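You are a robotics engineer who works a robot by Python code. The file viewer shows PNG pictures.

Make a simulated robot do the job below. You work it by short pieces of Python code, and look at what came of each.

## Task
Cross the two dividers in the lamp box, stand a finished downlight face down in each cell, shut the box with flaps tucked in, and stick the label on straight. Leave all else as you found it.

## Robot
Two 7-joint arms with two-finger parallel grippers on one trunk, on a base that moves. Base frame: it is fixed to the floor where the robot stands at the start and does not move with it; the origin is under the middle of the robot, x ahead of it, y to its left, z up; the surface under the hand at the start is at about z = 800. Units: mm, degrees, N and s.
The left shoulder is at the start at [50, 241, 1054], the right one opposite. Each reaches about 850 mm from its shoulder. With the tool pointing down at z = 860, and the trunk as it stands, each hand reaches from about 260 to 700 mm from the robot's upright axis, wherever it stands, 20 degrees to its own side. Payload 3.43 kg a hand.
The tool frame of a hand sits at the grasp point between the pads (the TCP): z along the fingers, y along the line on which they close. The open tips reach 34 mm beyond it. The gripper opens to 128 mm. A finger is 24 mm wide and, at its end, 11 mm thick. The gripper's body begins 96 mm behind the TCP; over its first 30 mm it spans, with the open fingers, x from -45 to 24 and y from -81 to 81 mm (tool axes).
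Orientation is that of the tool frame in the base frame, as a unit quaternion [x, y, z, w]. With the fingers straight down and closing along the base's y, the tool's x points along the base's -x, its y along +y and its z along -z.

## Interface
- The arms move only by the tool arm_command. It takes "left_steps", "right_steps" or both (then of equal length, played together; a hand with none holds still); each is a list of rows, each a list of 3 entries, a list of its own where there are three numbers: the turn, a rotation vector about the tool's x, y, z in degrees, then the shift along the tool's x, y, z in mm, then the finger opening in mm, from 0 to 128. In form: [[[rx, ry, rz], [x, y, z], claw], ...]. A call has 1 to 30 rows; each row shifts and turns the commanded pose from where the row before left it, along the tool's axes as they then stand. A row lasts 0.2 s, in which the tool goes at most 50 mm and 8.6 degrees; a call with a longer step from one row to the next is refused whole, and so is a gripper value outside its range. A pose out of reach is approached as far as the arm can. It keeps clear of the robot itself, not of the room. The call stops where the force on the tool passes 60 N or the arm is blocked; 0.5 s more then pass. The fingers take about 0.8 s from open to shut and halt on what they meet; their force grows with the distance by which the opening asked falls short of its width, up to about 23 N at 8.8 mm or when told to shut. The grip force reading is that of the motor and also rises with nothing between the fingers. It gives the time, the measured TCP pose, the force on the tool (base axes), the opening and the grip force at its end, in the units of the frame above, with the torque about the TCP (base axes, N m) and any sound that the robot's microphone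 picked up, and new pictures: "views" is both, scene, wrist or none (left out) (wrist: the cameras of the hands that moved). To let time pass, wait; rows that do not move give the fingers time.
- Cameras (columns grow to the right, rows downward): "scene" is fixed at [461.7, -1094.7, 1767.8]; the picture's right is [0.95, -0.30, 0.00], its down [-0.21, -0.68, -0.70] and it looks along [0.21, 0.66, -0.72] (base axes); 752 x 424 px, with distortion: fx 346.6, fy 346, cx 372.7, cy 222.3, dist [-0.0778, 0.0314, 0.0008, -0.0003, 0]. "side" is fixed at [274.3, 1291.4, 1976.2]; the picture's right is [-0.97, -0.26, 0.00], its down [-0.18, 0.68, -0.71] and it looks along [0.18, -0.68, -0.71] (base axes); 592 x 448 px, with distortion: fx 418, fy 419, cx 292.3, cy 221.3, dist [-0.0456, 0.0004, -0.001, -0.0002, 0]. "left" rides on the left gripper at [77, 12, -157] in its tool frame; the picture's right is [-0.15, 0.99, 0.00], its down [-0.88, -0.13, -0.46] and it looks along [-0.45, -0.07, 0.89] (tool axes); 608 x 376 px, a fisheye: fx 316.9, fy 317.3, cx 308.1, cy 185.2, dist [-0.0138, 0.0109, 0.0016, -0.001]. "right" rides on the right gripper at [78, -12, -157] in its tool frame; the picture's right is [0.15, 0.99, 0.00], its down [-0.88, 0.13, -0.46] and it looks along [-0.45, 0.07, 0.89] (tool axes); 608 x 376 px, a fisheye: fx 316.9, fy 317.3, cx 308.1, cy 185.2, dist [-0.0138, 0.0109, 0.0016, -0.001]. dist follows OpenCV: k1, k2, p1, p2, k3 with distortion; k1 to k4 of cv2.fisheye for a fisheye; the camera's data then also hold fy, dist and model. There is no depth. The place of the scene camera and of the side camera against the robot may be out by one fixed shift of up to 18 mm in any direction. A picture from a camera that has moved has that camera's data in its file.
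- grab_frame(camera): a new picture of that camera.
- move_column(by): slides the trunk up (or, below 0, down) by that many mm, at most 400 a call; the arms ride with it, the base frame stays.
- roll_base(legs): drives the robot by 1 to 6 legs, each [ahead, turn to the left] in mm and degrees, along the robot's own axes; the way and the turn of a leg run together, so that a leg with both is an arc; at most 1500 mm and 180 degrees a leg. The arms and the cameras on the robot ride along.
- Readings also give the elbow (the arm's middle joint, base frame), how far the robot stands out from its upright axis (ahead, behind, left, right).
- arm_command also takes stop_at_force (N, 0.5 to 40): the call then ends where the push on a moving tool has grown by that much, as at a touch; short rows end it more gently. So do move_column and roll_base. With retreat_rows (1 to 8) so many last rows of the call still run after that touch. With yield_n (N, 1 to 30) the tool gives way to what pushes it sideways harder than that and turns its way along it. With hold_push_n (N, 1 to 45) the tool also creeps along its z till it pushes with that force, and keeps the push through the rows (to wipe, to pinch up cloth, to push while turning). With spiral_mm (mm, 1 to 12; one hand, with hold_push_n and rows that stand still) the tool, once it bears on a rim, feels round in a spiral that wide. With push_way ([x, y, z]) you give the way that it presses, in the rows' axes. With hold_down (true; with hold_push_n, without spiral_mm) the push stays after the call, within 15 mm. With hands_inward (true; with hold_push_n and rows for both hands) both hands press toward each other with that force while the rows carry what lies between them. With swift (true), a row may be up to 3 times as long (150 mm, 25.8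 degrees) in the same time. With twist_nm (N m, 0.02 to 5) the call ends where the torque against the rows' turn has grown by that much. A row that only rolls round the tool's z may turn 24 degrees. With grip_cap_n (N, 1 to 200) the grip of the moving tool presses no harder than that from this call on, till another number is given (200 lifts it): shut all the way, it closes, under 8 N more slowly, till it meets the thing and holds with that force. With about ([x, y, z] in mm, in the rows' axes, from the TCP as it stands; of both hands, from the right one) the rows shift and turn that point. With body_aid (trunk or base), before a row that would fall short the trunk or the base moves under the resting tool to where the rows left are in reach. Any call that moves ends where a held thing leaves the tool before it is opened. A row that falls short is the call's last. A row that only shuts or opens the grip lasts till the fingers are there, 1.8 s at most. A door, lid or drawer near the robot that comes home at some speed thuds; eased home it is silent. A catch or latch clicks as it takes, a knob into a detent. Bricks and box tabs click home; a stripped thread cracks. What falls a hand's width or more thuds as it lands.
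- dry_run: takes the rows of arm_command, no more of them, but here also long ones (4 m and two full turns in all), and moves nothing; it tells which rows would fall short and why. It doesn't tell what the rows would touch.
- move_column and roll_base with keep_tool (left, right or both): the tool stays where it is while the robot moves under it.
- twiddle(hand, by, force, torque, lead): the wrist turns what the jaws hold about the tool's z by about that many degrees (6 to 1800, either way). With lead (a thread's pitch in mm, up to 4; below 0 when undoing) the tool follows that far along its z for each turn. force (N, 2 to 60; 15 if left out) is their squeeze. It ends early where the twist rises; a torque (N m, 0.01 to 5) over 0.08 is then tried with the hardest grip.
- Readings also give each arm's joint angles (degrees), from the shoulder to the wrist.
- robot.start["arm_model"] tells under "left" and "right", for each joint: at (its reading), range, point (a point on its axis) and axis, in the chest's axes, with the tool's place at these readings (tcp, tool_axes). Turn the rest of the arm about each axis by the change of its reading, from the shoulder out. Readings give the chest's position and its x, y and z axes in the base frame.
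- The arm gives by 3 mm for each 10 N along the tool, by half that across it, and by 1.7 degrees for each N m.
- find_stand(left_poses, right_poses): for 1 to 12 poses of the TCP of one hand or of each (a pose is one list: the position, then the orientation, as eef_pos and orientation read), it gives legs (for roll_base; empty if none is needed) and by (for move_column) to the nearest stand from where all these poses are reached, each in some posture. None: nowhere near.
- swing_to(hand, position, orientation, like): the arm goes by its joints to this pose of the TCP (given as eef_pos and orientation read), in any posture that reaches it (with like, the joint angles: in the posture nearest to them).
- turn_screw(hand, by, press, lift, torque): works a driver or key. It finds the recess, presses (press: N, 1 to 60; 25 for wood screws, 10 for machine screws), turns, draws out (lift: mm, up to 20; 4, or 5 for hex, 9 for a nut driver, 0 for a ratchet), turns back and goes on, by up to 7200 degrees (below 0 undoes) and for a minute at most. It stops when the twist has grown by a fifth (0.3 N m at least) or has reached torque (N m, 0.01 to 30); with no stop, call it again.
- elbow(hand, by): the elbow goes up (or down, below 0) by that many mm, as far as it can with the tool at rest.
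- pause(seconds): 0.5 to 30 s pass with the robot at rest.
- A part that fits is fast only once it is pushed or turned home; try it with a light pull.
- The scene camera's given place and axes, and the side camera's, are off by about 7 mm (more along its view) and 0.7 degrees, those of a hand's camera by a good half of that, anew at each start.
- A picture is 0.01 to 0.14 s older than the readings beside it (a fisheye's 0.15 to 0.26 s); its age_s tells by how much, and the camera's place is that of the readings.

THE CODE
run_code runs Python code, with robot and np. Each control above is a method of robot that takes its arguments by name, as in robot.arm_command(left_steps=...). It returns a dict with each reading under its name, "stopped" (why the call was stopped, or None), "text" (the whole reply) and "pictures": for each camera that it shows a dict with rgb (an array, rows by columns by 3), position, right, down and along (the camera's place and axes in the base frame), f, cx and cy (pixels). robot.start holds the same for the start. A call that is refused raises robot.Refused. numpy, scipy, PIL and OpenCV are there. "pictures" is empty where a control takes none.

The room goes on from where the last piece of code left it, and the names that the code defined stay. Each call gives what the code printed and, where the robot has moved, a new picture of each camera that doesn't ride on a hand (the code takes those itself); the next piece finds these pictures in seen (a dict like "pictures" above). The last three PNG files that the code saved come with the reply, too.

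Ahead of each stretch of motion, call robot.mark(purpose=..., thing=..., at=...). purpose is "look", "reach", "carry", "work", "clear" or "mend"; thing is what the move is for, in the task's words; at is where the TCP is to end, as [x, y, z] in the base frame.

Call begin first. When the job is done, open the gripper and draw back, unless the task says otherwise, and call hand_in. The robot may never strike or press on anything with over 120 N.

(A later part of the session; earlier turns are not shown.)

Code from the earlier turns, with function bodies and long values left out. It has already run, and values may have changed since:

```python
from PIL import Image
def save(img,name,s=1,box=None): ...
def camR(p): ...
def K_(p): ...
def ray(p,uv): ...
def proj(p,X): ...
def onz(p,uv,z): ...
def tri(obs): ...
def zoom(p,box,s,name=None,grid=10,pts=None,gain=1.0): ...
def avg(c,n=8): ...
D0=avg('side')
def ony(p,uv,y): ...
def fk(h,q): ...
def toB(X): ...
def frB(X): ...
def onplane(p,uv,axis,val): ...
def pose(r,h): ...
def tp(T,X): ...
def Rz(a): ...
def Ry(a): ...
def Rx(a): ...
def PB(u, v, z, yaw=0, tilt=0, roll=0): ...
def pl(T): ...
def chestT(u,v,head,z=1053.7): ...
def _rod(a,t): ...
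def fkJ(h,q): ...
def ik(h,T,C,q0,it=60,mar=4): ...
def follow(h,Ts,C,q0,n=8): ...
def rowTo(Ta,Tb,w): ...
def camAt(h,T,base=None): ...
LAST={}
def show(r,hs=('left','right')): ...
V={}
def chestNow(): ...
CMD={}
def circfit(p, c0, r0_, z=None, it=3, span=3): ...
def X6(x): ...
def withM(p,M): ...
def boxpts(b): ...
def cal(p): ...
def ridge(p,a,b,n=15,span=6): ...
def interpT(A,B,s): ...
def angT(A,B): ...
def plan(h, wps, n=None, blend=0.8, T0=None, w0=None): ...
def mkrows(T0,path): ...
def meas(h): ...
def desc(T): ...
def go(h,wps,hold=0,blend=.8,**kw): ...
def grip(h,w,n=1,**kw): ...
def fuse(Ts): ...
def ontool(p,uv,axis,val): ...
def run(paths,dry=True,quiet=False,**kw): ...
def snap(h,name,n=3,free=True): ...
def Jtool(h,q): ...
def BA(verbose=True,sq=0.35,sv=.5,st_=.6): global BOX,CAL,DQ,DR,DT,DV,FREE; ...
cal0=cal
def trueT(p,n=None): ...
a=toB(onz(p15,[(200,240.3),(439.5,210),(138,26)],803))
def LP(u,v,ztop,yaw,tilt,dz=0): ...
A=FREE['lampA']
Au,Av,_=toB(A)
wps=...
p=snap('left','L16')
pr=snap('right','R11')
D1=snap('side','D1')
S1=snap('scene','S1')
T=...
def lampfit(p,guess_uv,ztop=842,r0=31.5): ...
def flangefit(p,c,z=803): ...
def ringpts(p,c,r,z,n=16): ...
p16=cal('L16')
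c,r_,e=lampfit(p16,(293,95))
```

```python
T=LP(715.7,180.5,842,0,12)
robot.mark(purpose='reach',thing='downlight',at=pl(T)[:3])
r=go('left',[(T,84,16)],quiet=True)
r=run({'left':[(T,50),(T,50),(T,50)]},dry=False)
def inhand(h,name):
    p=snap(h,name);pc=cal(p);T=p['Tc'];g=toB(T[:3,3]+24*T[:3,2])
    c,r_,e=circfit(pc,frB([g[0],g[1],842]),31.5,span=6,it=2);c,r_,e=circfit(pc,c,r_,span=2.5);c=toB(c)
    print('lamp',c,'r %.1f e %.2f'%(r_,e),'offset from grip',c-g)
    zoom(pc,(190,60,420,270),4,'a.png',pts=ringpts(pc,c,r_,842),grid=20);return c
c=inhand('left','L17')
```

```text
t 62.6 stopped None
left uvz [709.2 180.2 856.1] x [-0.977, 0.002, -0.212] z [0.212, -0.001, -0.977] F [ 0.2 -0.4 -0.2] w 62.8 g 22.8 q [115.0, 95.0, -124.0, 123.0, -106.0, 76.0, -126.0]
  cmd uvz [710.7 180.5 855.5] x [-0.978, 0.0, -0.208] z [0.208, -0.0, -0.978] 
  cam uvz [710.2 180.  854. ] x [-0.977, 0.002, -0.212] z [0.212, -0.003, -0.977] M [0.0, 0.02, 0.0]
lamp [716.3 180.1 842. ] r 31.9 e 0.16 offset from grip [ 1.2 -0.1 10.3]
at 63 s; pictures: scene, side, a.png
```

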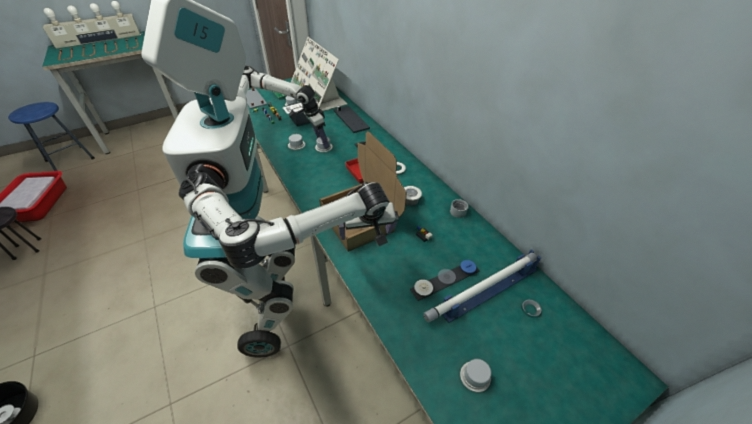

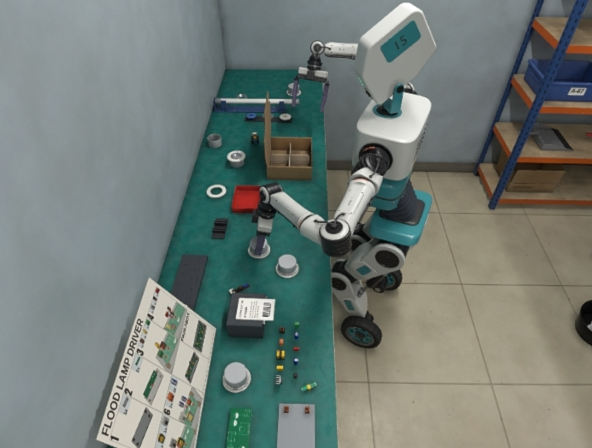

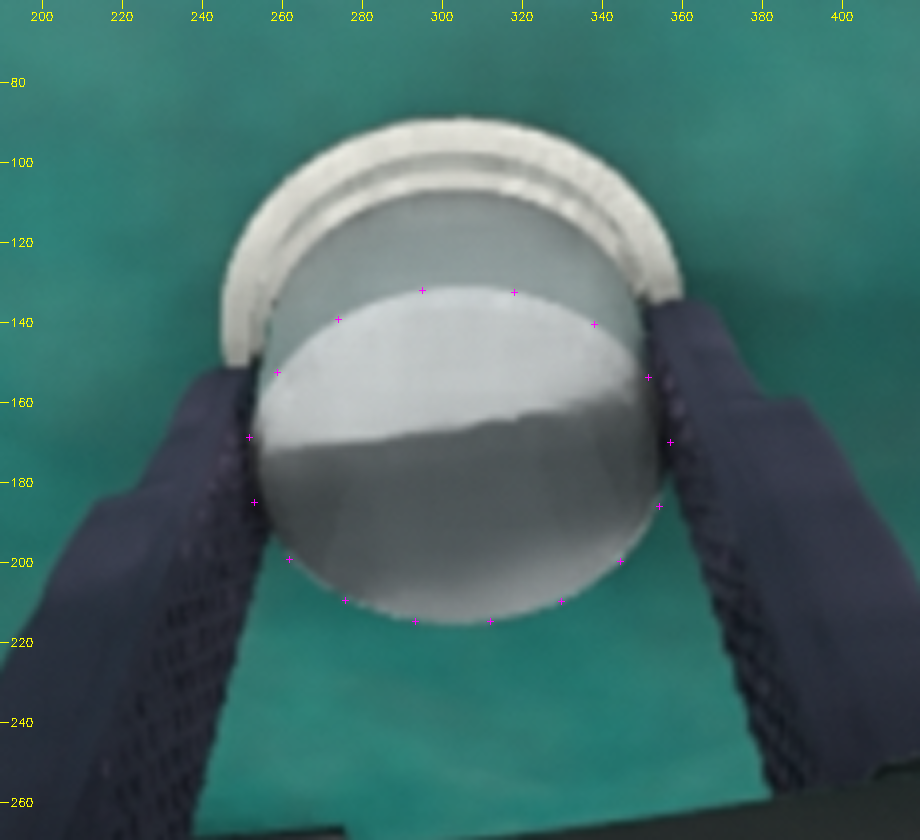

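```python
CELL={'BL':(664.6,-291.5),'BR':(664.0,-395.3),'FL':(570.5,-291.0),'FR':(570.0,-394.8)}
u,v=CELL['BL'];u-=0.8
robot.mark(purpose='carry',thing='downlight',at=pl(LP(u,v,845,0,12))[:3])
wps=[(LP(715.7,180.5,842,0,12,35),50,16),(LP(700,140,842,0,12,90),50,32),(LP(645,-120,842,0,12,95),50,42),(LP(652,-240,842,0,12,92),50,36),(LP(u,v,842,0,12,80),50,22)]
r=go('left',wps,hold=3);print(r.get('left_mean force'))
p=snap('left','L18');pr=snap('right','R12');p18=cal(p);r12=cal(pr)
cr=[[617.3,-343.6+s,855] for s in(-93,0,93)]+[[617.3+s,-343.6,855] for s in(-83,83)]
zoom(p18,(100,0,500,290),3,'a.png',grid=20,gain=1.3,pts=np.vstack([proj(p18,frB(cr)),proj(p18,list(boxpts(BOX).values()))]));zoom(pr,(210,130,380,290),6,'b.png',gain=1.4)
```

```text
t 67.1 stopped None
left uvz [ 658.9 -292.7  934.3] x [-0.979, 0.0, -0.206] z [0.206, -0.0, -0.979] F [-0.4 -0.5 -2.1] w 62.8 g 22.4 q [106.0, 4.0, -105.0, 80.0, -84.0, 81.0, -82.0]
  cmd uvz [ 658.8 -291.5  935.5] x [-0.978, 0.0, -0.208] z [0.208, -0.0, -0.978] 
  cam uvz [ 659.5 -290.9  933.7] x [-0.978, 0.001, -0.208] z [0.208, 0.0, -0.978] M [0.0, 0.08, 0.0]
[0.3, -0.11, -1.6]
at 67 s; pictures: scene, side, a.png, b.png
```

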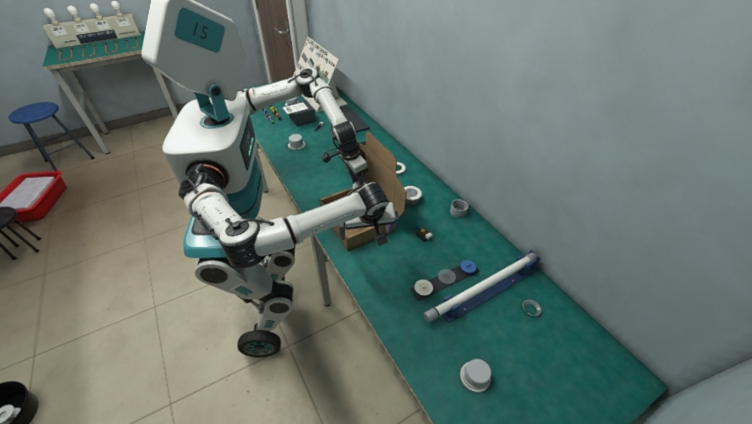

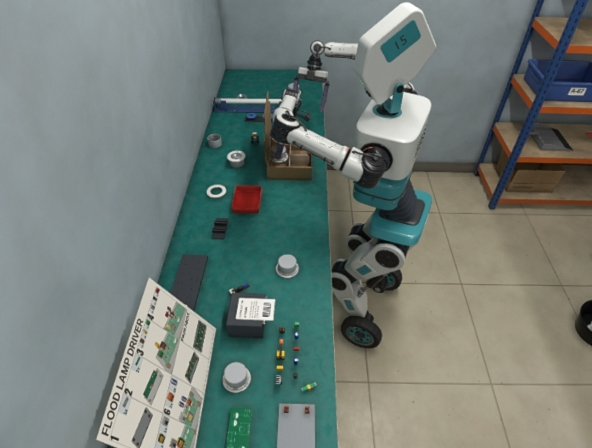

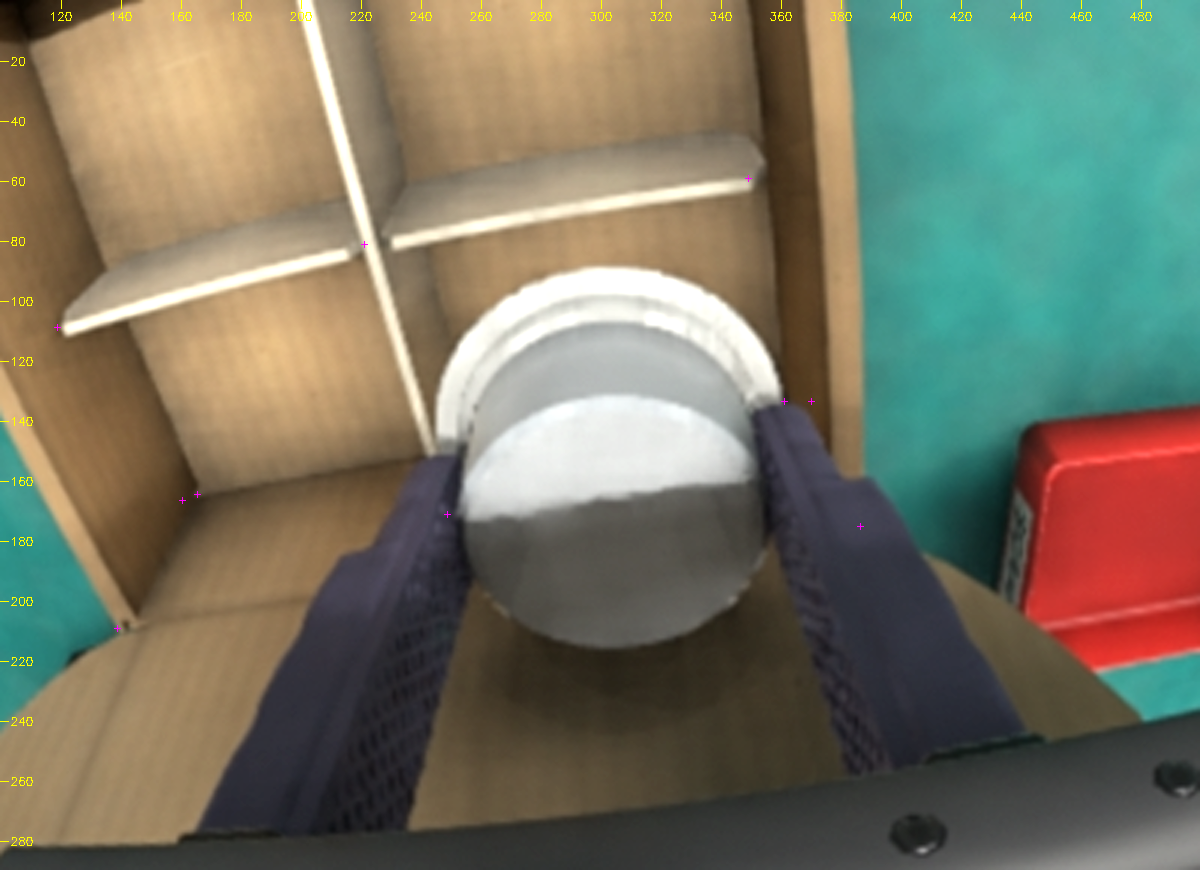

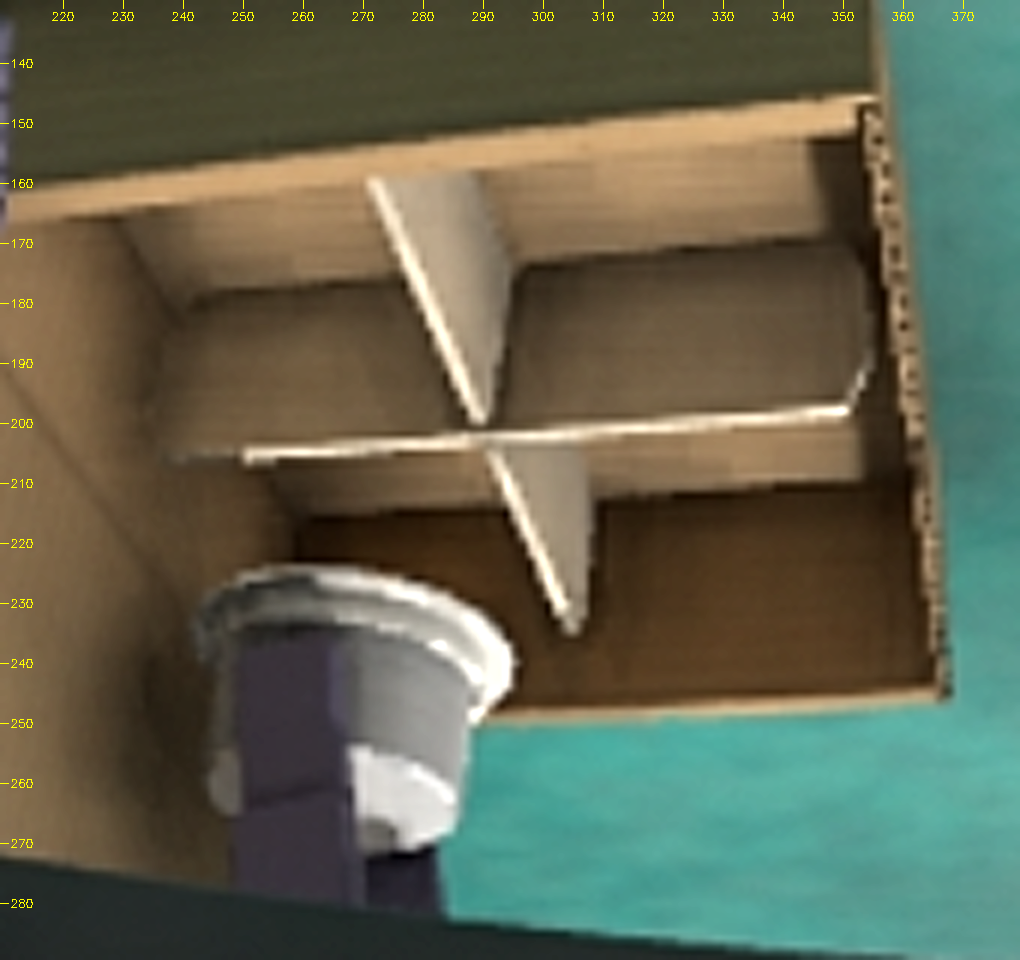

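```python
r=go('left',[(LP(u,v,842,0,12,10),50,5),(LP(u,v,842,0,12,-3),50,2)],stop_at_force=4,blend=.5)
p=snap('left','L19');pr=snap('right','R13')
zoom(p,(100,0,500,290),3,'a.png',grid=20,gain=1.3);zoom(pr,(210,130,380,290),6,'b.png',gain=1.4)
```

```text
t 71.9 stopped stopped in row 21 (left hand): the force on the tool changed by as much as was asked; the commanded pose now lies on the row's line, as far along as the tool got
left uvz [ 659.7 -290.7  857. ] x [-0.977, 0.0, -0.212] z [0.212, -0.001, -0.977] F [0.2 0.3 1. ] w 62.8 g 23.1 q [98.0, 3.0, -110.0, 80.0, -90.0, 74.0, -79.0]
  cmd uvz [ 658.8 -291.5  857.3] x [-0.978, 0.0, -0.208] z [0.208, 0.0, -0.978] 
  cam uvz [ 659.2 -291.   857.6] x [-0.977, -0.0, -0.213] z [0.213, 0.001, -0.977] M [-0.03, -0.01, -0.01]
at 72 s; pictures: scene, side, a.png, b.png
```

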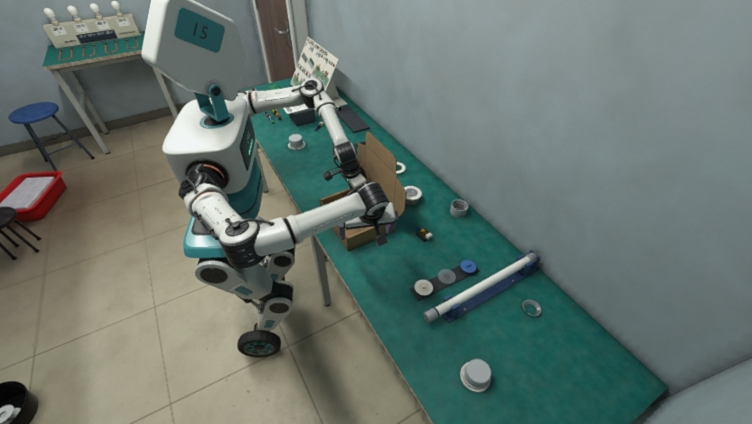

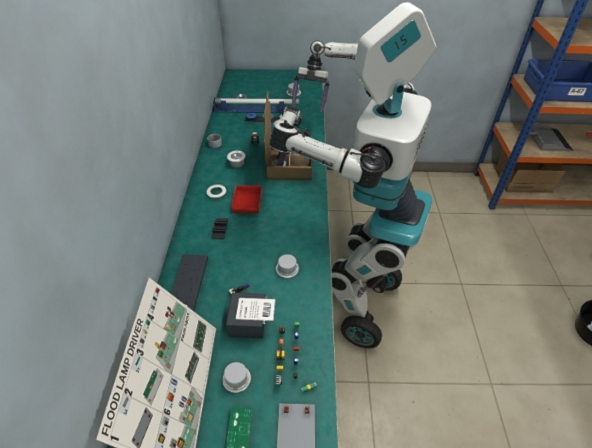

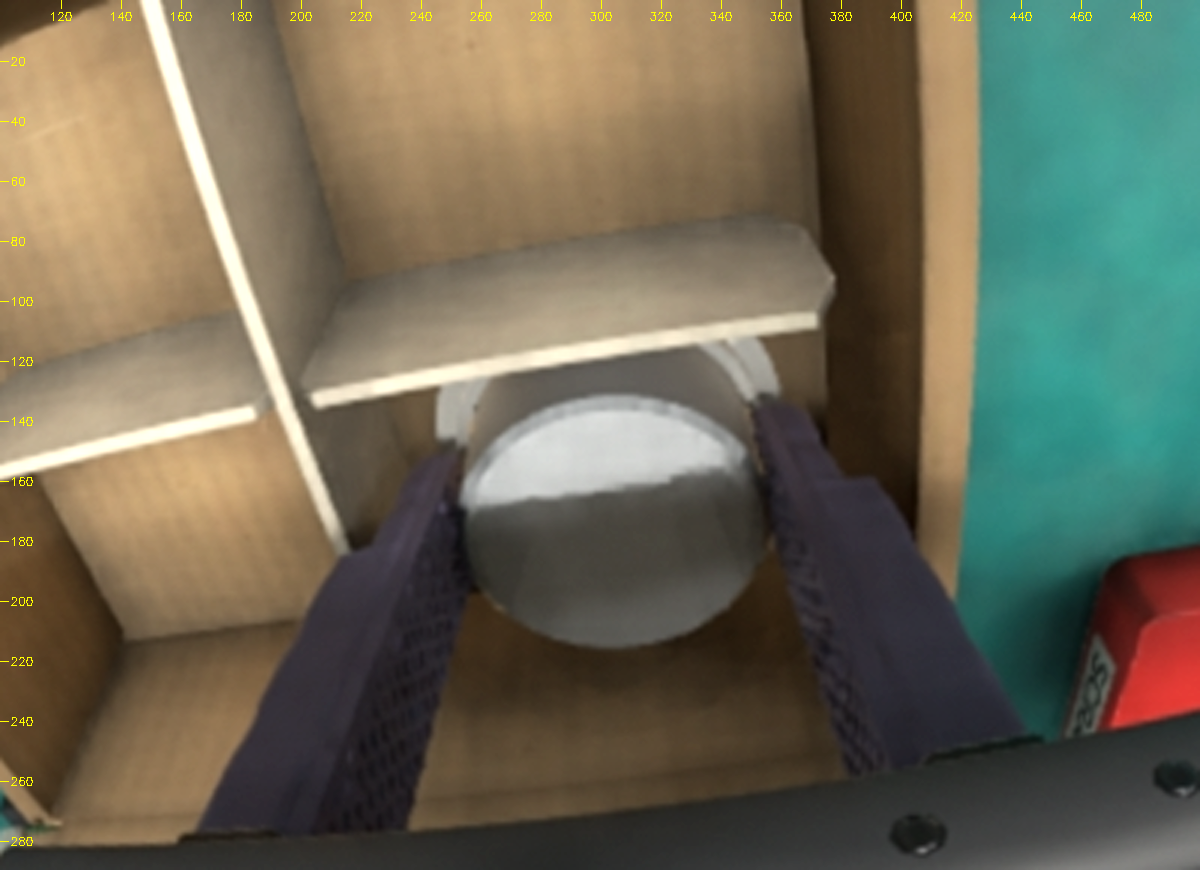

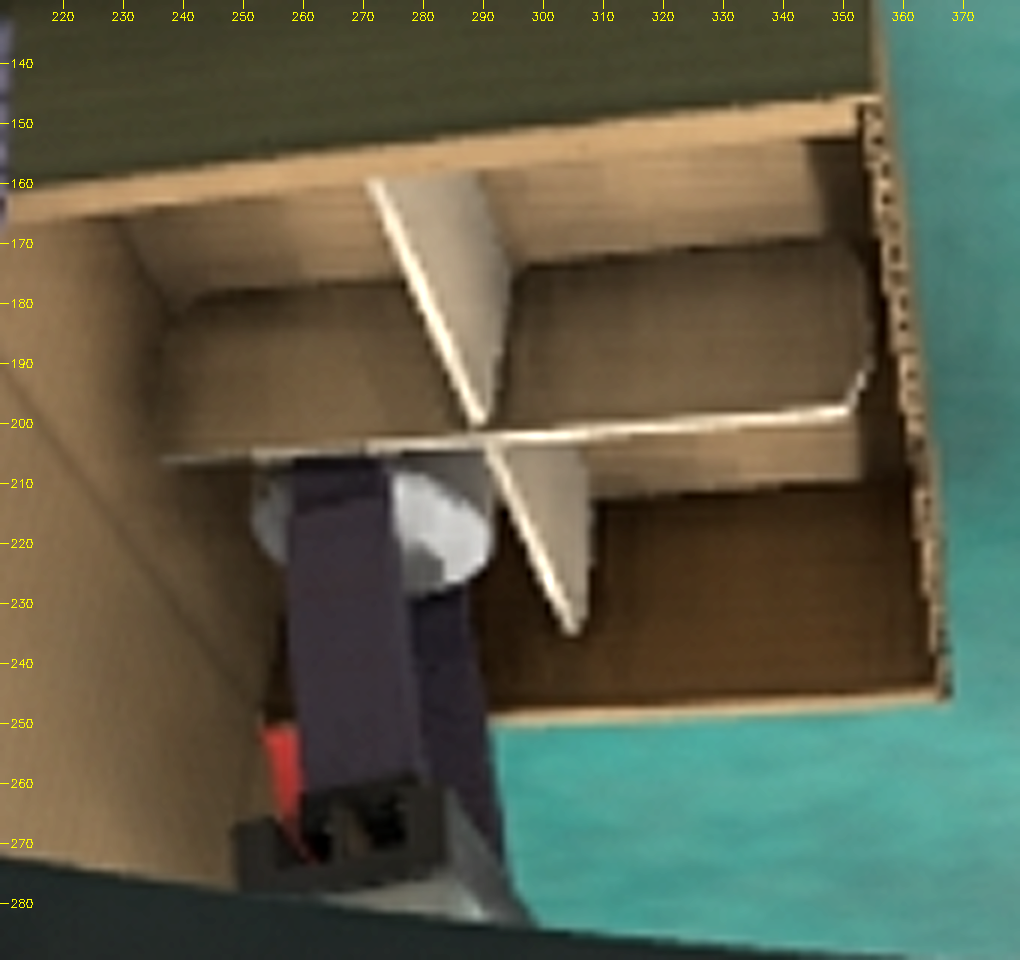

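```python
d1=cal0(snap('side','D2')|{'hand':'side'})
print('sign edge',toB(onz(d1,[(216,329),(207,400),(199,446)],801)))
print('C',lampfit(d1,(235,372)),'B',lampfit(d1,(286.8,261)))
Cu,Cv=741.6,675.2
T0=CMD['left'].copy()
wps=[(LP(u,v,842,0,12,55),71,20),(LP(640,-220,842,0,12,100),90,34),(LP(640,-60,842,10,12,115),90,44),(LP(700,260,842,35,16,125),90,44),(LP(725,560,842,60,25,115),90,42),(LP(Cu,Cv,842,60,25,48),90,28)]
pth=plan('left',wps,w0=71,blend=.7);print(len(pth))
follow('left',[w[0] for w in wps]+[LP(Cu,Cv,842,60,25)],chestNow(),LAST['r']['left_joint angles'])
print(robot.dry_run(left_steps=mkrows(T0,[(w[0],90) for w in wps]+[(LP(Cu,Cv,842,60,25),90)]))['text'])
```

```text
sign edge [[825.5 515.  801. ]
 [817.4 740.5 801. ]
 [818.9 862.1 801. ]]
C (array([741.9, 674.5, 842. ]), np.float64(31.673407538654725), np.float64(0.7035230848404517)) B (array([608.4, 264.8, 842. ]), np.float64(31.449152760277144), np.float64(0.9267215431153293))
30
[ 658.8 -291.5  910.5] q [ 103.    4. -106.   81.  -86.   79.  -81.] err 0.1 elb [ 624.    3. 1201.] wr [ 610. -292. 1141.]
[ 635.  -220.   955.5] q [ 110.   17. -104.  101.  -84.   82.  -75.] err 0.1 elb [ 634.   72. 1236.] wr [ 586. -220. 1186.]
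[635.1 -60.9 970.5] q [ 118.   46. -107.  126.  -84.   86.  -69.] err 0.0 elb [ 616.  228. 1238.] wr [ 587.  -69. 1201.]
[694.6 256.2 980.1] q [ 129.  102. -109.  124. -102.  107. -103.] err 0.0 elb [ 438.  413. 1102.] wr [ 641.  219. 1207.]
[719.9 551.2 968.8] q [ 127.  112. -101.   85. -127.   97. -131.] err 0.0 elb [ 393.  420. 1074.] wr [ 670.  465. 1183.]
[736.5 666.4 901.8] q [ 129.  102. -116.   47. -117.   73. -149.] err 0.1 elb [ 437.  413. 1098.] wr [ 687.  580. 1116.]
[736.5 666.4 853.8] q [ 131.  102. -128.   45. -110.   64. -147.] err 0.2 elb [ 438.  412. 1093.] wr [ 687.  580. 1068.]
every row is in reach
at 72 s; pictures: scene, side
```

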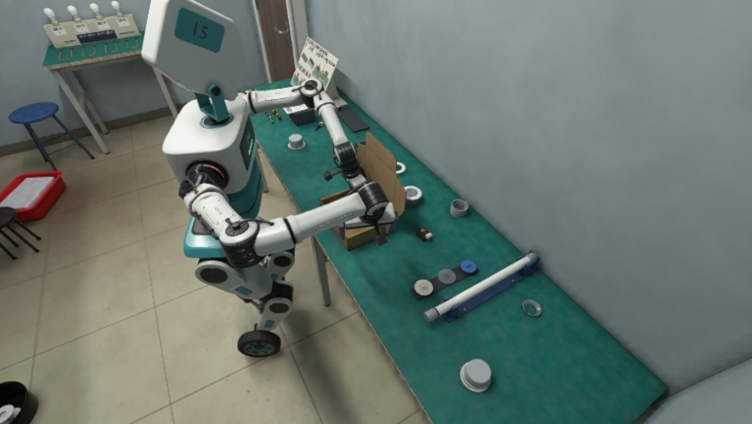

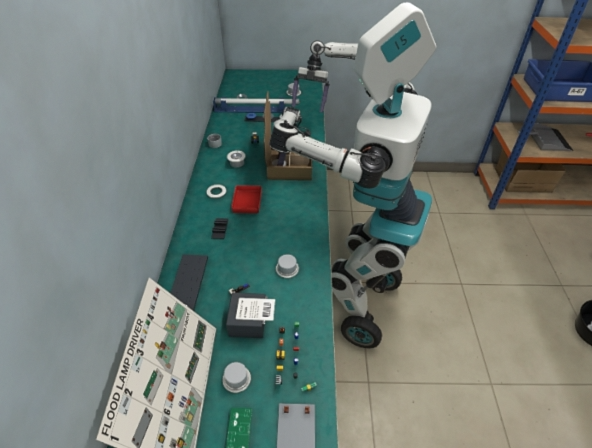

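```python
robot.mark(purpose='clear',thing='downlight',at=pl(wps[0][0])[:3])
T=CMD['left'];run({'left':[(T,71),(T,71)]},dry=False,quiet=True)
robot.mark(purpose='reach',thing='downlight',at=pl(LP(Cu,Cv,842,60,25))[:3])
r=go('left',wps,blend=.7,hold=2)
p=snap('left','L20');pr=snap('right','R14');p20=cal(p)
c,r_,e=lampfit(p20,proj(p20,frB([Cu,Cv,842]))[0]);print(c,r_,e,flangefit(p20,c))
zoom(p,(0,0,608,376),2,'a.png',grid=0,pts=ringpts(p20,c,r_,842));zoom(pr,(210,130,380,290),6,'b.png',gain=1.4)
```

```text
t 79.8 stopped None
left uvz [736.4 666.7 901.6] x [-0.453, -0.786, -0.421] z [0.21, 0.365, -0.907] F [-0.3  0.1 -0.6] w 90.1 g 0.1 q [118.0, 101.0, -110.0, 48.0, -112.0, 70.0, -147.0]
  cmd uvz [736.5 666.4 901.8] x [-0.453, -0.785, -0.423] z [0.211, 0.366, -0.906] 
  cam uvz [737.  667.6 901.1] x [-0.454, -0.784, -0.423] z [0.211, 0.366, -0.906] M [0.0, 0.02, 0.0]
[741.  676.8 842. ] 31.73671692380677 0.1797319086797735 (array([741.1, 677. , 803. ]), np.float64(40.82045388767685), np.float64(0.18763411405932828))
at 80 s; pictures: scene, side, a.png, b.png
```

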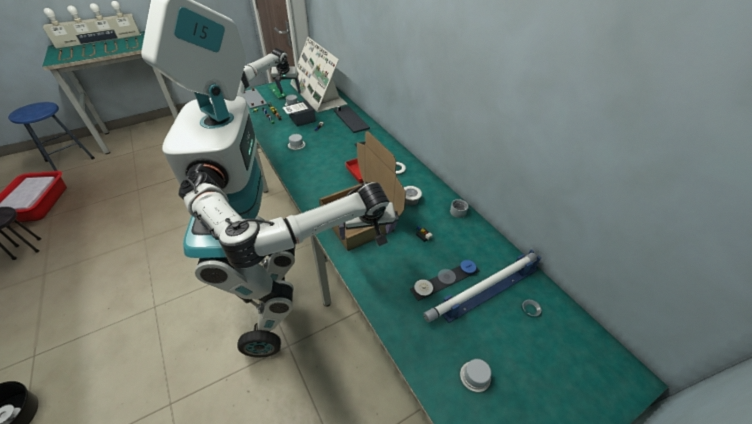

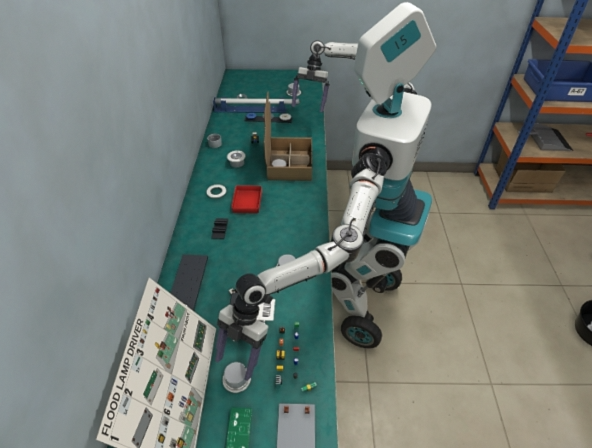

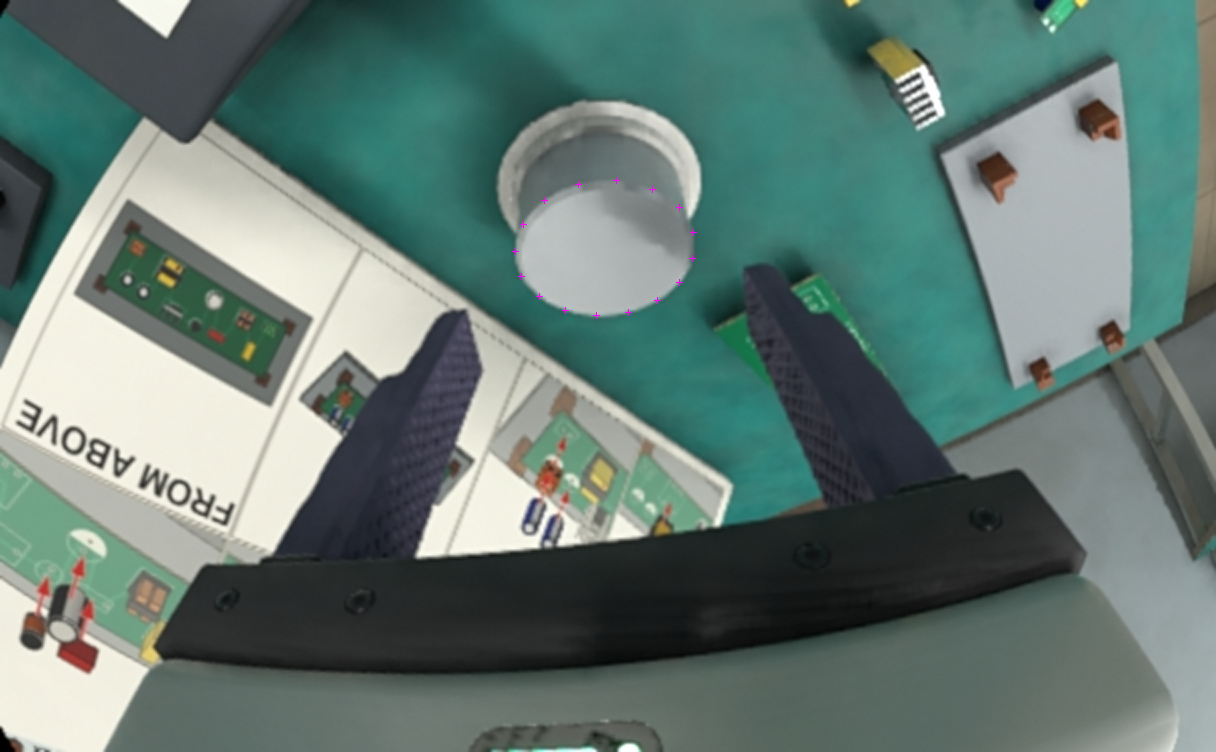

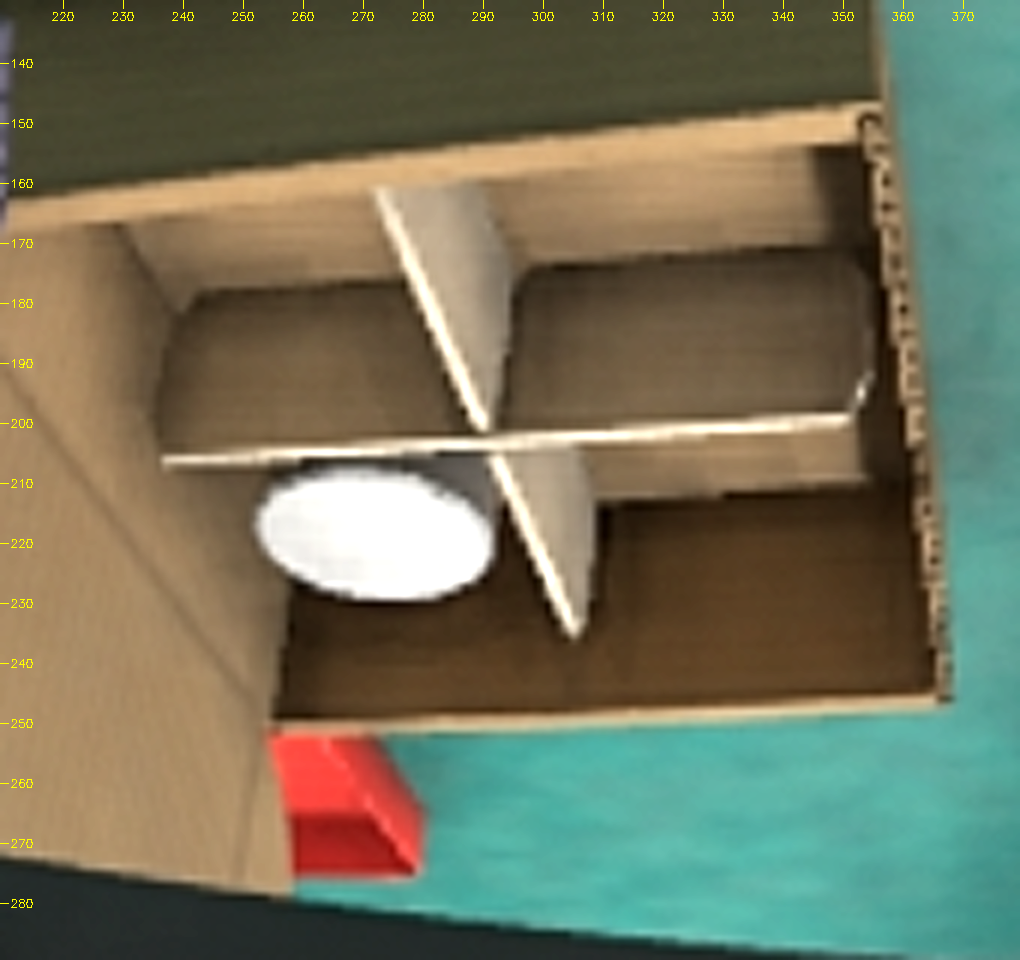

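```python
Cu,Cv=741.0,676.6
T=LP(Cu,Cv,842,60,25)
r=go('left',[(T,86,15)],quiet=True)
r=run({'left':[(T,50),(T,50),(T,50)]},dry=False)
c=inhand('left','L21')
Tin=np.linalg.inv(V['L21']['Tc'])@np.r_[frB(c),1];print(Tin)
u,v=CELL['BR']
wps=[(LP(Cu,Cv,842,60,25,45),50,18),(LP(728,630,842,60,25,125),50,30),(LP(700,260,842,35,25,135),50,42),(LP(650,-60,842,5,25,115),50,42),(LP(650,-300,842,0,25,95),50,40),(LP(u,v,842,0,25,80),50,24)]
follow('left',[w[0] for w in wps]+[LP(u,v,842,0,25)],chestNow(),LAST['r']['left_joint angles'])
print(robot.dry_run(left_steps=mkrows(CMD['left'],[(w[0],50) for w in wps]+[(LP(u,v,842,0,25),50)]))['text'])
```

```text
t 82.6 stopped None
left uvz [736.  669.  853.1] x [-0.453, -0.786, -0.421] z [0.21, 0.365, -0.907] F [ 0.5 -0.1 -0.5] w 63.3 g 23.5 q [116.0, 100.0, -123.0, 45.0, -102.0, 60.0, -146.0]
  cmd uvz [735.9 667.8 853.8] x [-0.453, -0.785, -0.423] z [0.211, 0.366, -0.906] 
  cam uvz [736.5 667.6 852. ] x [-0.452, -0.786, -0.422] z [0.211, 0.365, -0.907] M [-0.01, 0.02, 0.01]
lamp [740.9 676.4 842. ] r 31.8 e 0.28 offset from grip [-0.3 -0.5 10.8]
[-4.  0. 14.  1.]
[735.9 667.8 898.8] q [ 116.  101. -110.   47. -110.   69. -147.] err 0.1 elb [ 436.  415. 1112.] wr [ 686.  581. 1113.]
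[722.9 621.2 978.8] q [ 115.  106.  -91.   66. -122.   88. -142.] err 0.0 elb [ 409.  422. 1106.] wr [ 673.  535. 1193.]
[691.7 254.2 988.8] q [ 118.  103.  -99.  132. -108.  105.  -98.] err 0.0 elb [ 428.  417. 1110.] wr [ 610.  197. 1203.]
[639.9 -60.9 968.8] q [109.  44. -99. 134. -99.  95. -64.] err 0.0 elb [ 630.  216. 1209.] wr [ 540.  -70. 1183.]
[ 639.9 -300.   948.8] q [ 102.    2.  -98.   89. -101.   91.  -70.] err 0.0 elb [ 618.  -12. 1198.] wr [ 540. -300. 1163.]
[ 653.9 -395.3  933.8] q [  98.  -17. -100.   57. -102.   87.  -82.] err 0.0 elb [ 565.  -96. 1172.] wr [ 554. -395. 1148.]
[ 653.9 -395.3  853.8] q [  90.  -18. -105.   55. -106.   81.  -80.] err 0.1 elb [ 563. -101. 1129.] wr [ 554. -395. 1068.]
every row is in reach
at 83 s; pictures: scene, side, a.png
```

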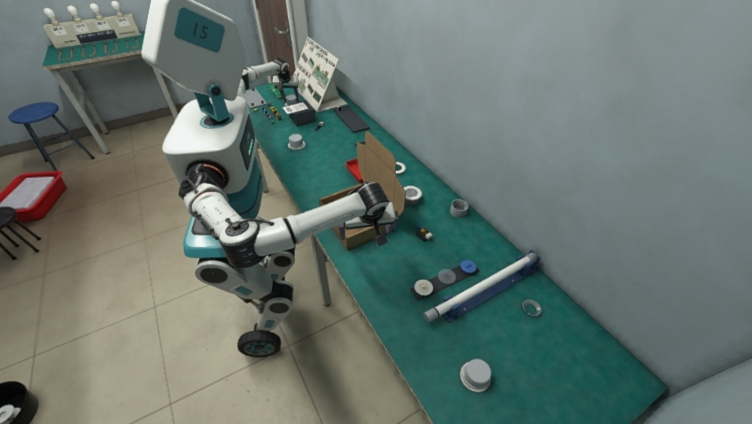

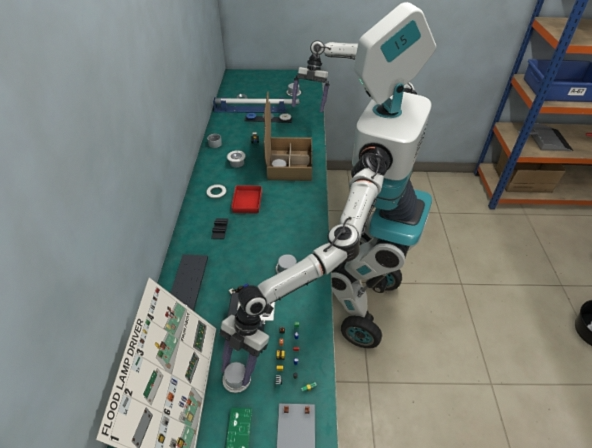

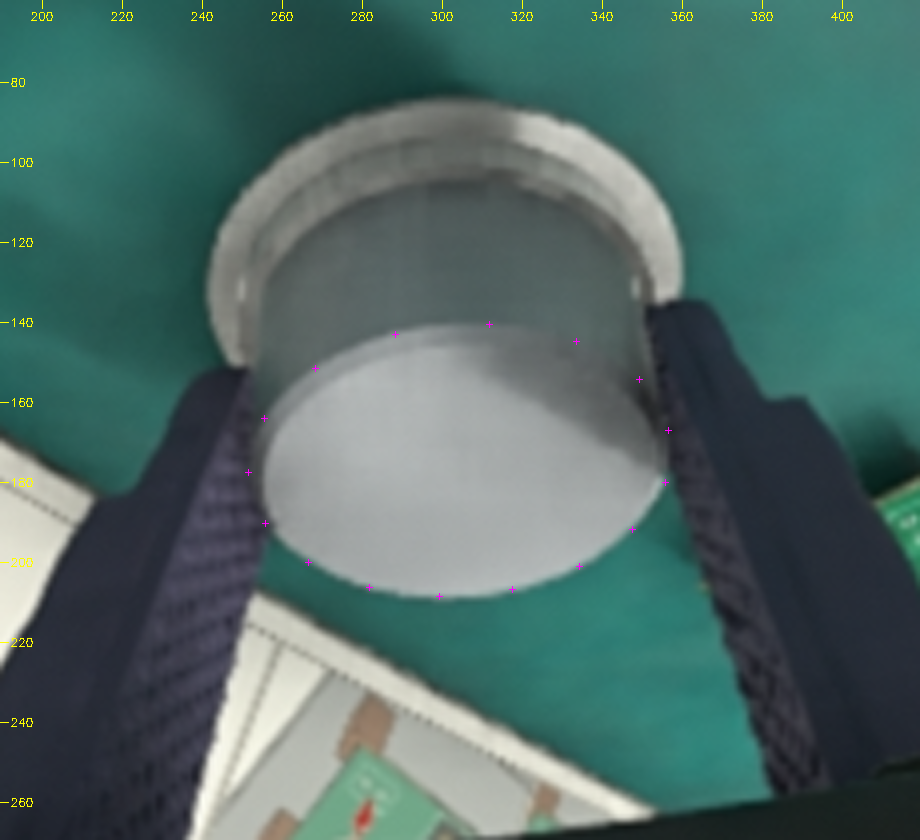

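```python
u=664.6
wps[-1]=(LP(u,v,842,0,25,80),50,24)
robot.mark(purpose='carry',thing='downlight',at=pl(LP(u,v,844,0,25))[:3])
pth=plan('left',wps,blend=.7);print(len(pth))
r=go('left',wps,blend=.7,hold=3);print(r.get('left_mean force'))
def cellcheck(h,name,u,v,dz=80):
    p=snap(h,name);pc=cal(p);T=p['Tc'];g=toB(T[:3,3]+24*T[:3,2])
    c,r_,e=circfit(pc,frB([g[0],g[1],842+dz]),31.5,span=6,it=2);c,r_,e=circfit(pc,c,r_,span=2.5);c=toB(c);print('lamp',c,r_,e)
    cr=[[618.5,-343.4+s,855] for s in(-93,0,93)]+[[618+s,-343.4,855] for s in(-83,83)]
    zoom(pc,(100,0,500,290),3,'a.png',grid=20,gain=1.3,pts=np.vstack([proj(pc,frB(cr)),proj(pc,list(boxpts(BOX).values())),ringpts(pc,c,r_,842+dz)]));return pc
p22=cellcheck('left','L22',u,v)
pr=snap('right','R15');zoom(pr,(210,130,380,290),6,'b.png',gain=1.4,pts=ringpts(cal(pr),(u,v),41,884))
```

```text
34
t 90.7 stopped None
left uvz [ 655.1 -395.4  933.2] x [-0.906, 0.0, -0.423] z [0.423, 0.001, -0.906] F [ 1.  -0.  -0.6] w 63.3 g 23.0 q [98.0, -17.0, -100.0, 56.0, -102.0, 87.0, -82.0]
  cmd uvz [ 654.5 -395.3  933.8] x [-0.906, -0.0, -0.423] z [0.423, -0.0, -0.906] 
  cam uvz [ 654.9 -395.4  933. ] x [-0.905, 0.001, -0.426] z [0.426, 0.002, -0.905] M [-0.01, 0.04, -0.01]
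[-0.17, 0.19, -1.35]
lamp [ 667.1 -395.5  922. ] 30.1551755943752 0.1754828258319705
at 91 s; pictures: scene, side, a.png, b.png
```

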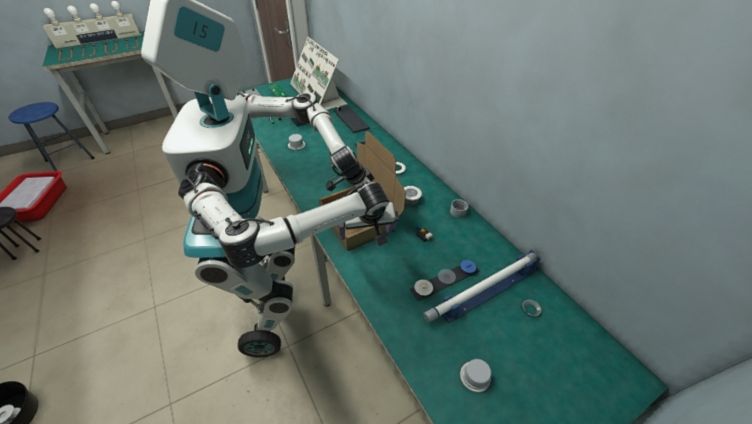

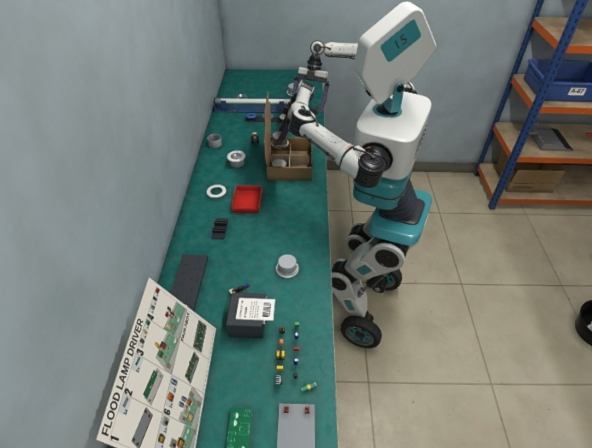

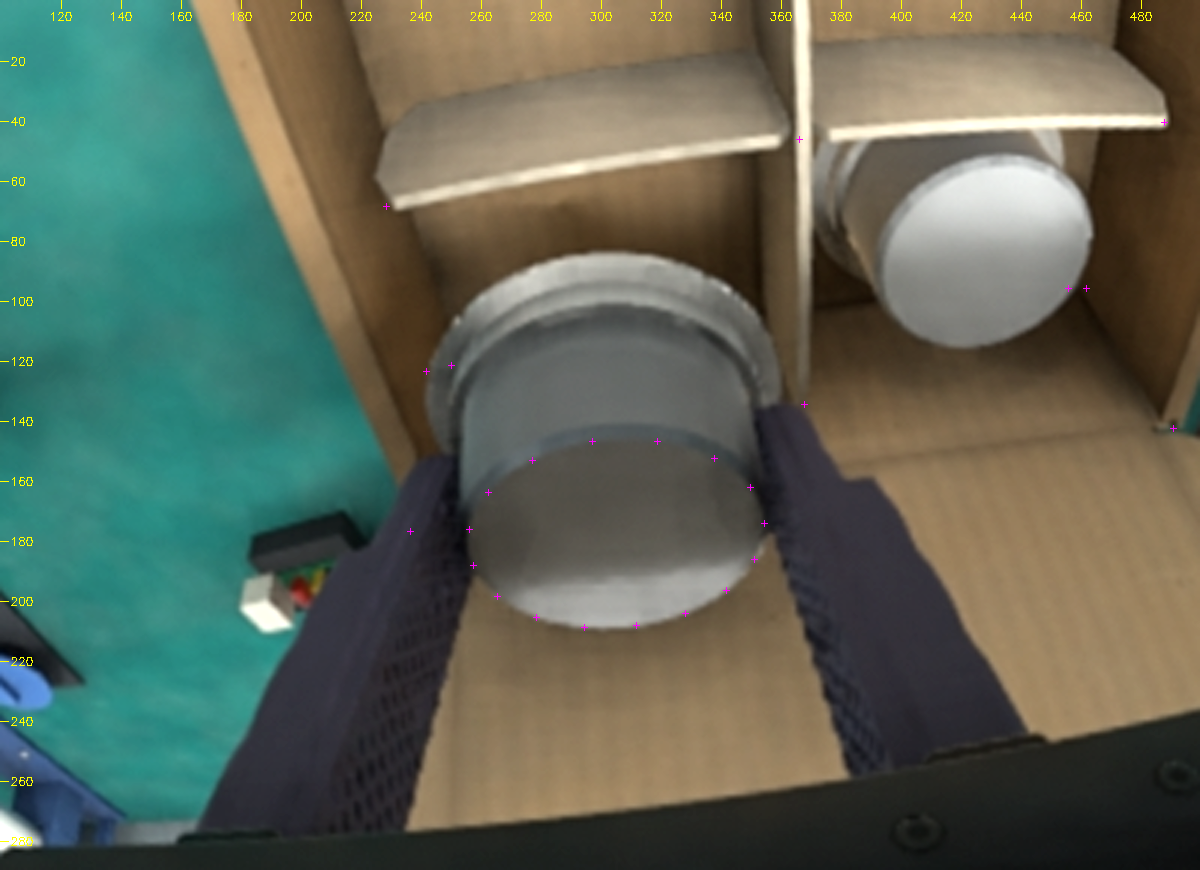

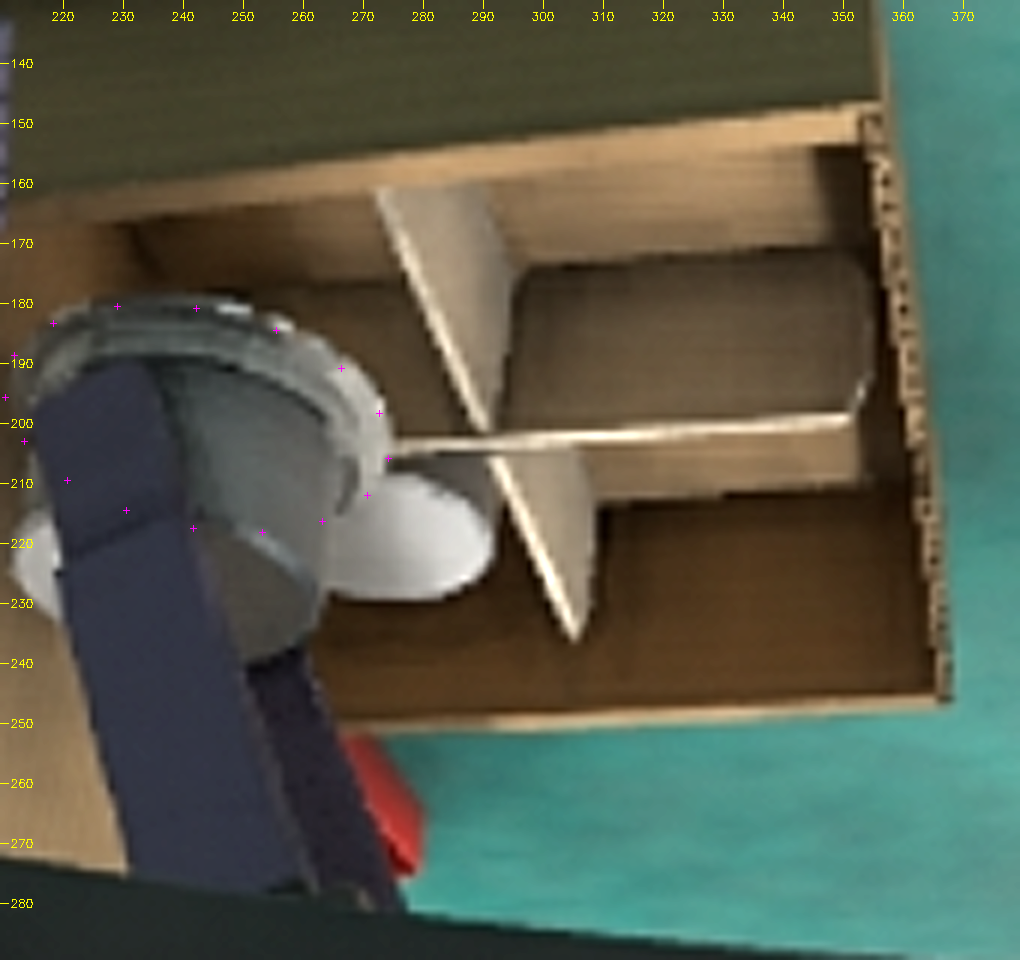

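```python
r=go('left',[(LP(u,v,842,0,25,10),50,5),(LP(u,v,842,0,25,-3),50,2)],stop_at_force=4,blend=.5)
dz=CMD['left'][2,3]-LP(u,v,842,0,25)[2,3];print('dz',dz)
if r['stopped'] and dz<5:
    robot.mark(purpose='clear',thing='downlight',at=pl(LP(u,v,842,0,25,55))[:3])
    T=CMD['left'];run({'left':[(T,71),(T,71)]},dry=False,quiet=True)
    Bu,Bv=608.4,265.3
    robot.mark(purpose='reach',thing='downlight',at=pl(LP(Bu,Bv,842,10,0))[:3])
    wps=[(LP(u-4,v,842,0,25,58),71,20),(LP(635,-320,842,0,15,95),90,34),(LP(615,-60,842,3,4,100),90,44),(LP(610,200,842,10,0,85),90,42),(LP(Bu,Bv,842,10,0,45),90,28)]
    r=go('left',wps,blend=.7,hold=2)
    p=snap('left','L23');pr=snap('right','R16');p23=cal(p)
    c,r_,e=lampfit(p23,proj(p23,frB([Bu,Bv,842]))[0]);print(c,r_,e,flangefit(p23,c))
    zoom(p,(0,0,608,376),2,'a.png',grid=0,pts=ringpts(p23,c,r_,842));zoom(pr,(210,130,380,290),6,'b.png',gain=1.4)
```

```text
t 95.6 stopped stopped in row 22 (left hand): the force on the tool changed by as much as was asked; the commanded pose now lies on the row's line, as far along as the tool got
left uvz [ 655.6 -395.2  856.1] x [-0.906, -0.001, -0.422] z [0.422, -0.002, -0.906] F [-0.2 -0.4  0.4] w 63.3 g 23.0 q [87.0, -18.0, -100.0, 54.0, -113.0, 84.0, -81.0]
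  cmd uvz [ 654.5 -395.3  855.9] x [-0.906, 0.0, -0.423] z [0.423, 0.0, -0.906] 
  cam uvz [ 653.9 -395.4  855.7] x [-0.906, 0.0, -0.422] z [0.422, -0.0, -0.906] M [-0.02, 0.08, 0.0]
dz 2.156818181818153
t 101.4 stopped None
left uvz [607.9 264.5 900.6] x [-0.984, -0.178, -0.004] z [0.004, 0.002, -1.0] F [ 0.1  0.5 -0.1] w 90.2 g 0.1 q [85.0, 115.0, -86.0, 128.0, -89.0, 88.0, -133.0]
  cmd uvz [608.4 265.3 901. ] x [-0.985, -0.174, 0.0] z [0.0, 0.0, -1.0] 
  cam uvz [609.1 265.5 900.3] x [-0.984, -0.178, -0.002] z [0.002, 0.001, -1.0] M [0.0, -0.01, 0.03]
[607.3 265.5 842. ] 31.664197579483915 0.1997240914853542 (array([607.7, 265.6, 803. ]), np.float64(41.18673112416473), np.float64(0.2025057850197136))
at 101 s; pictures: scene, side, a.png, b.png
```

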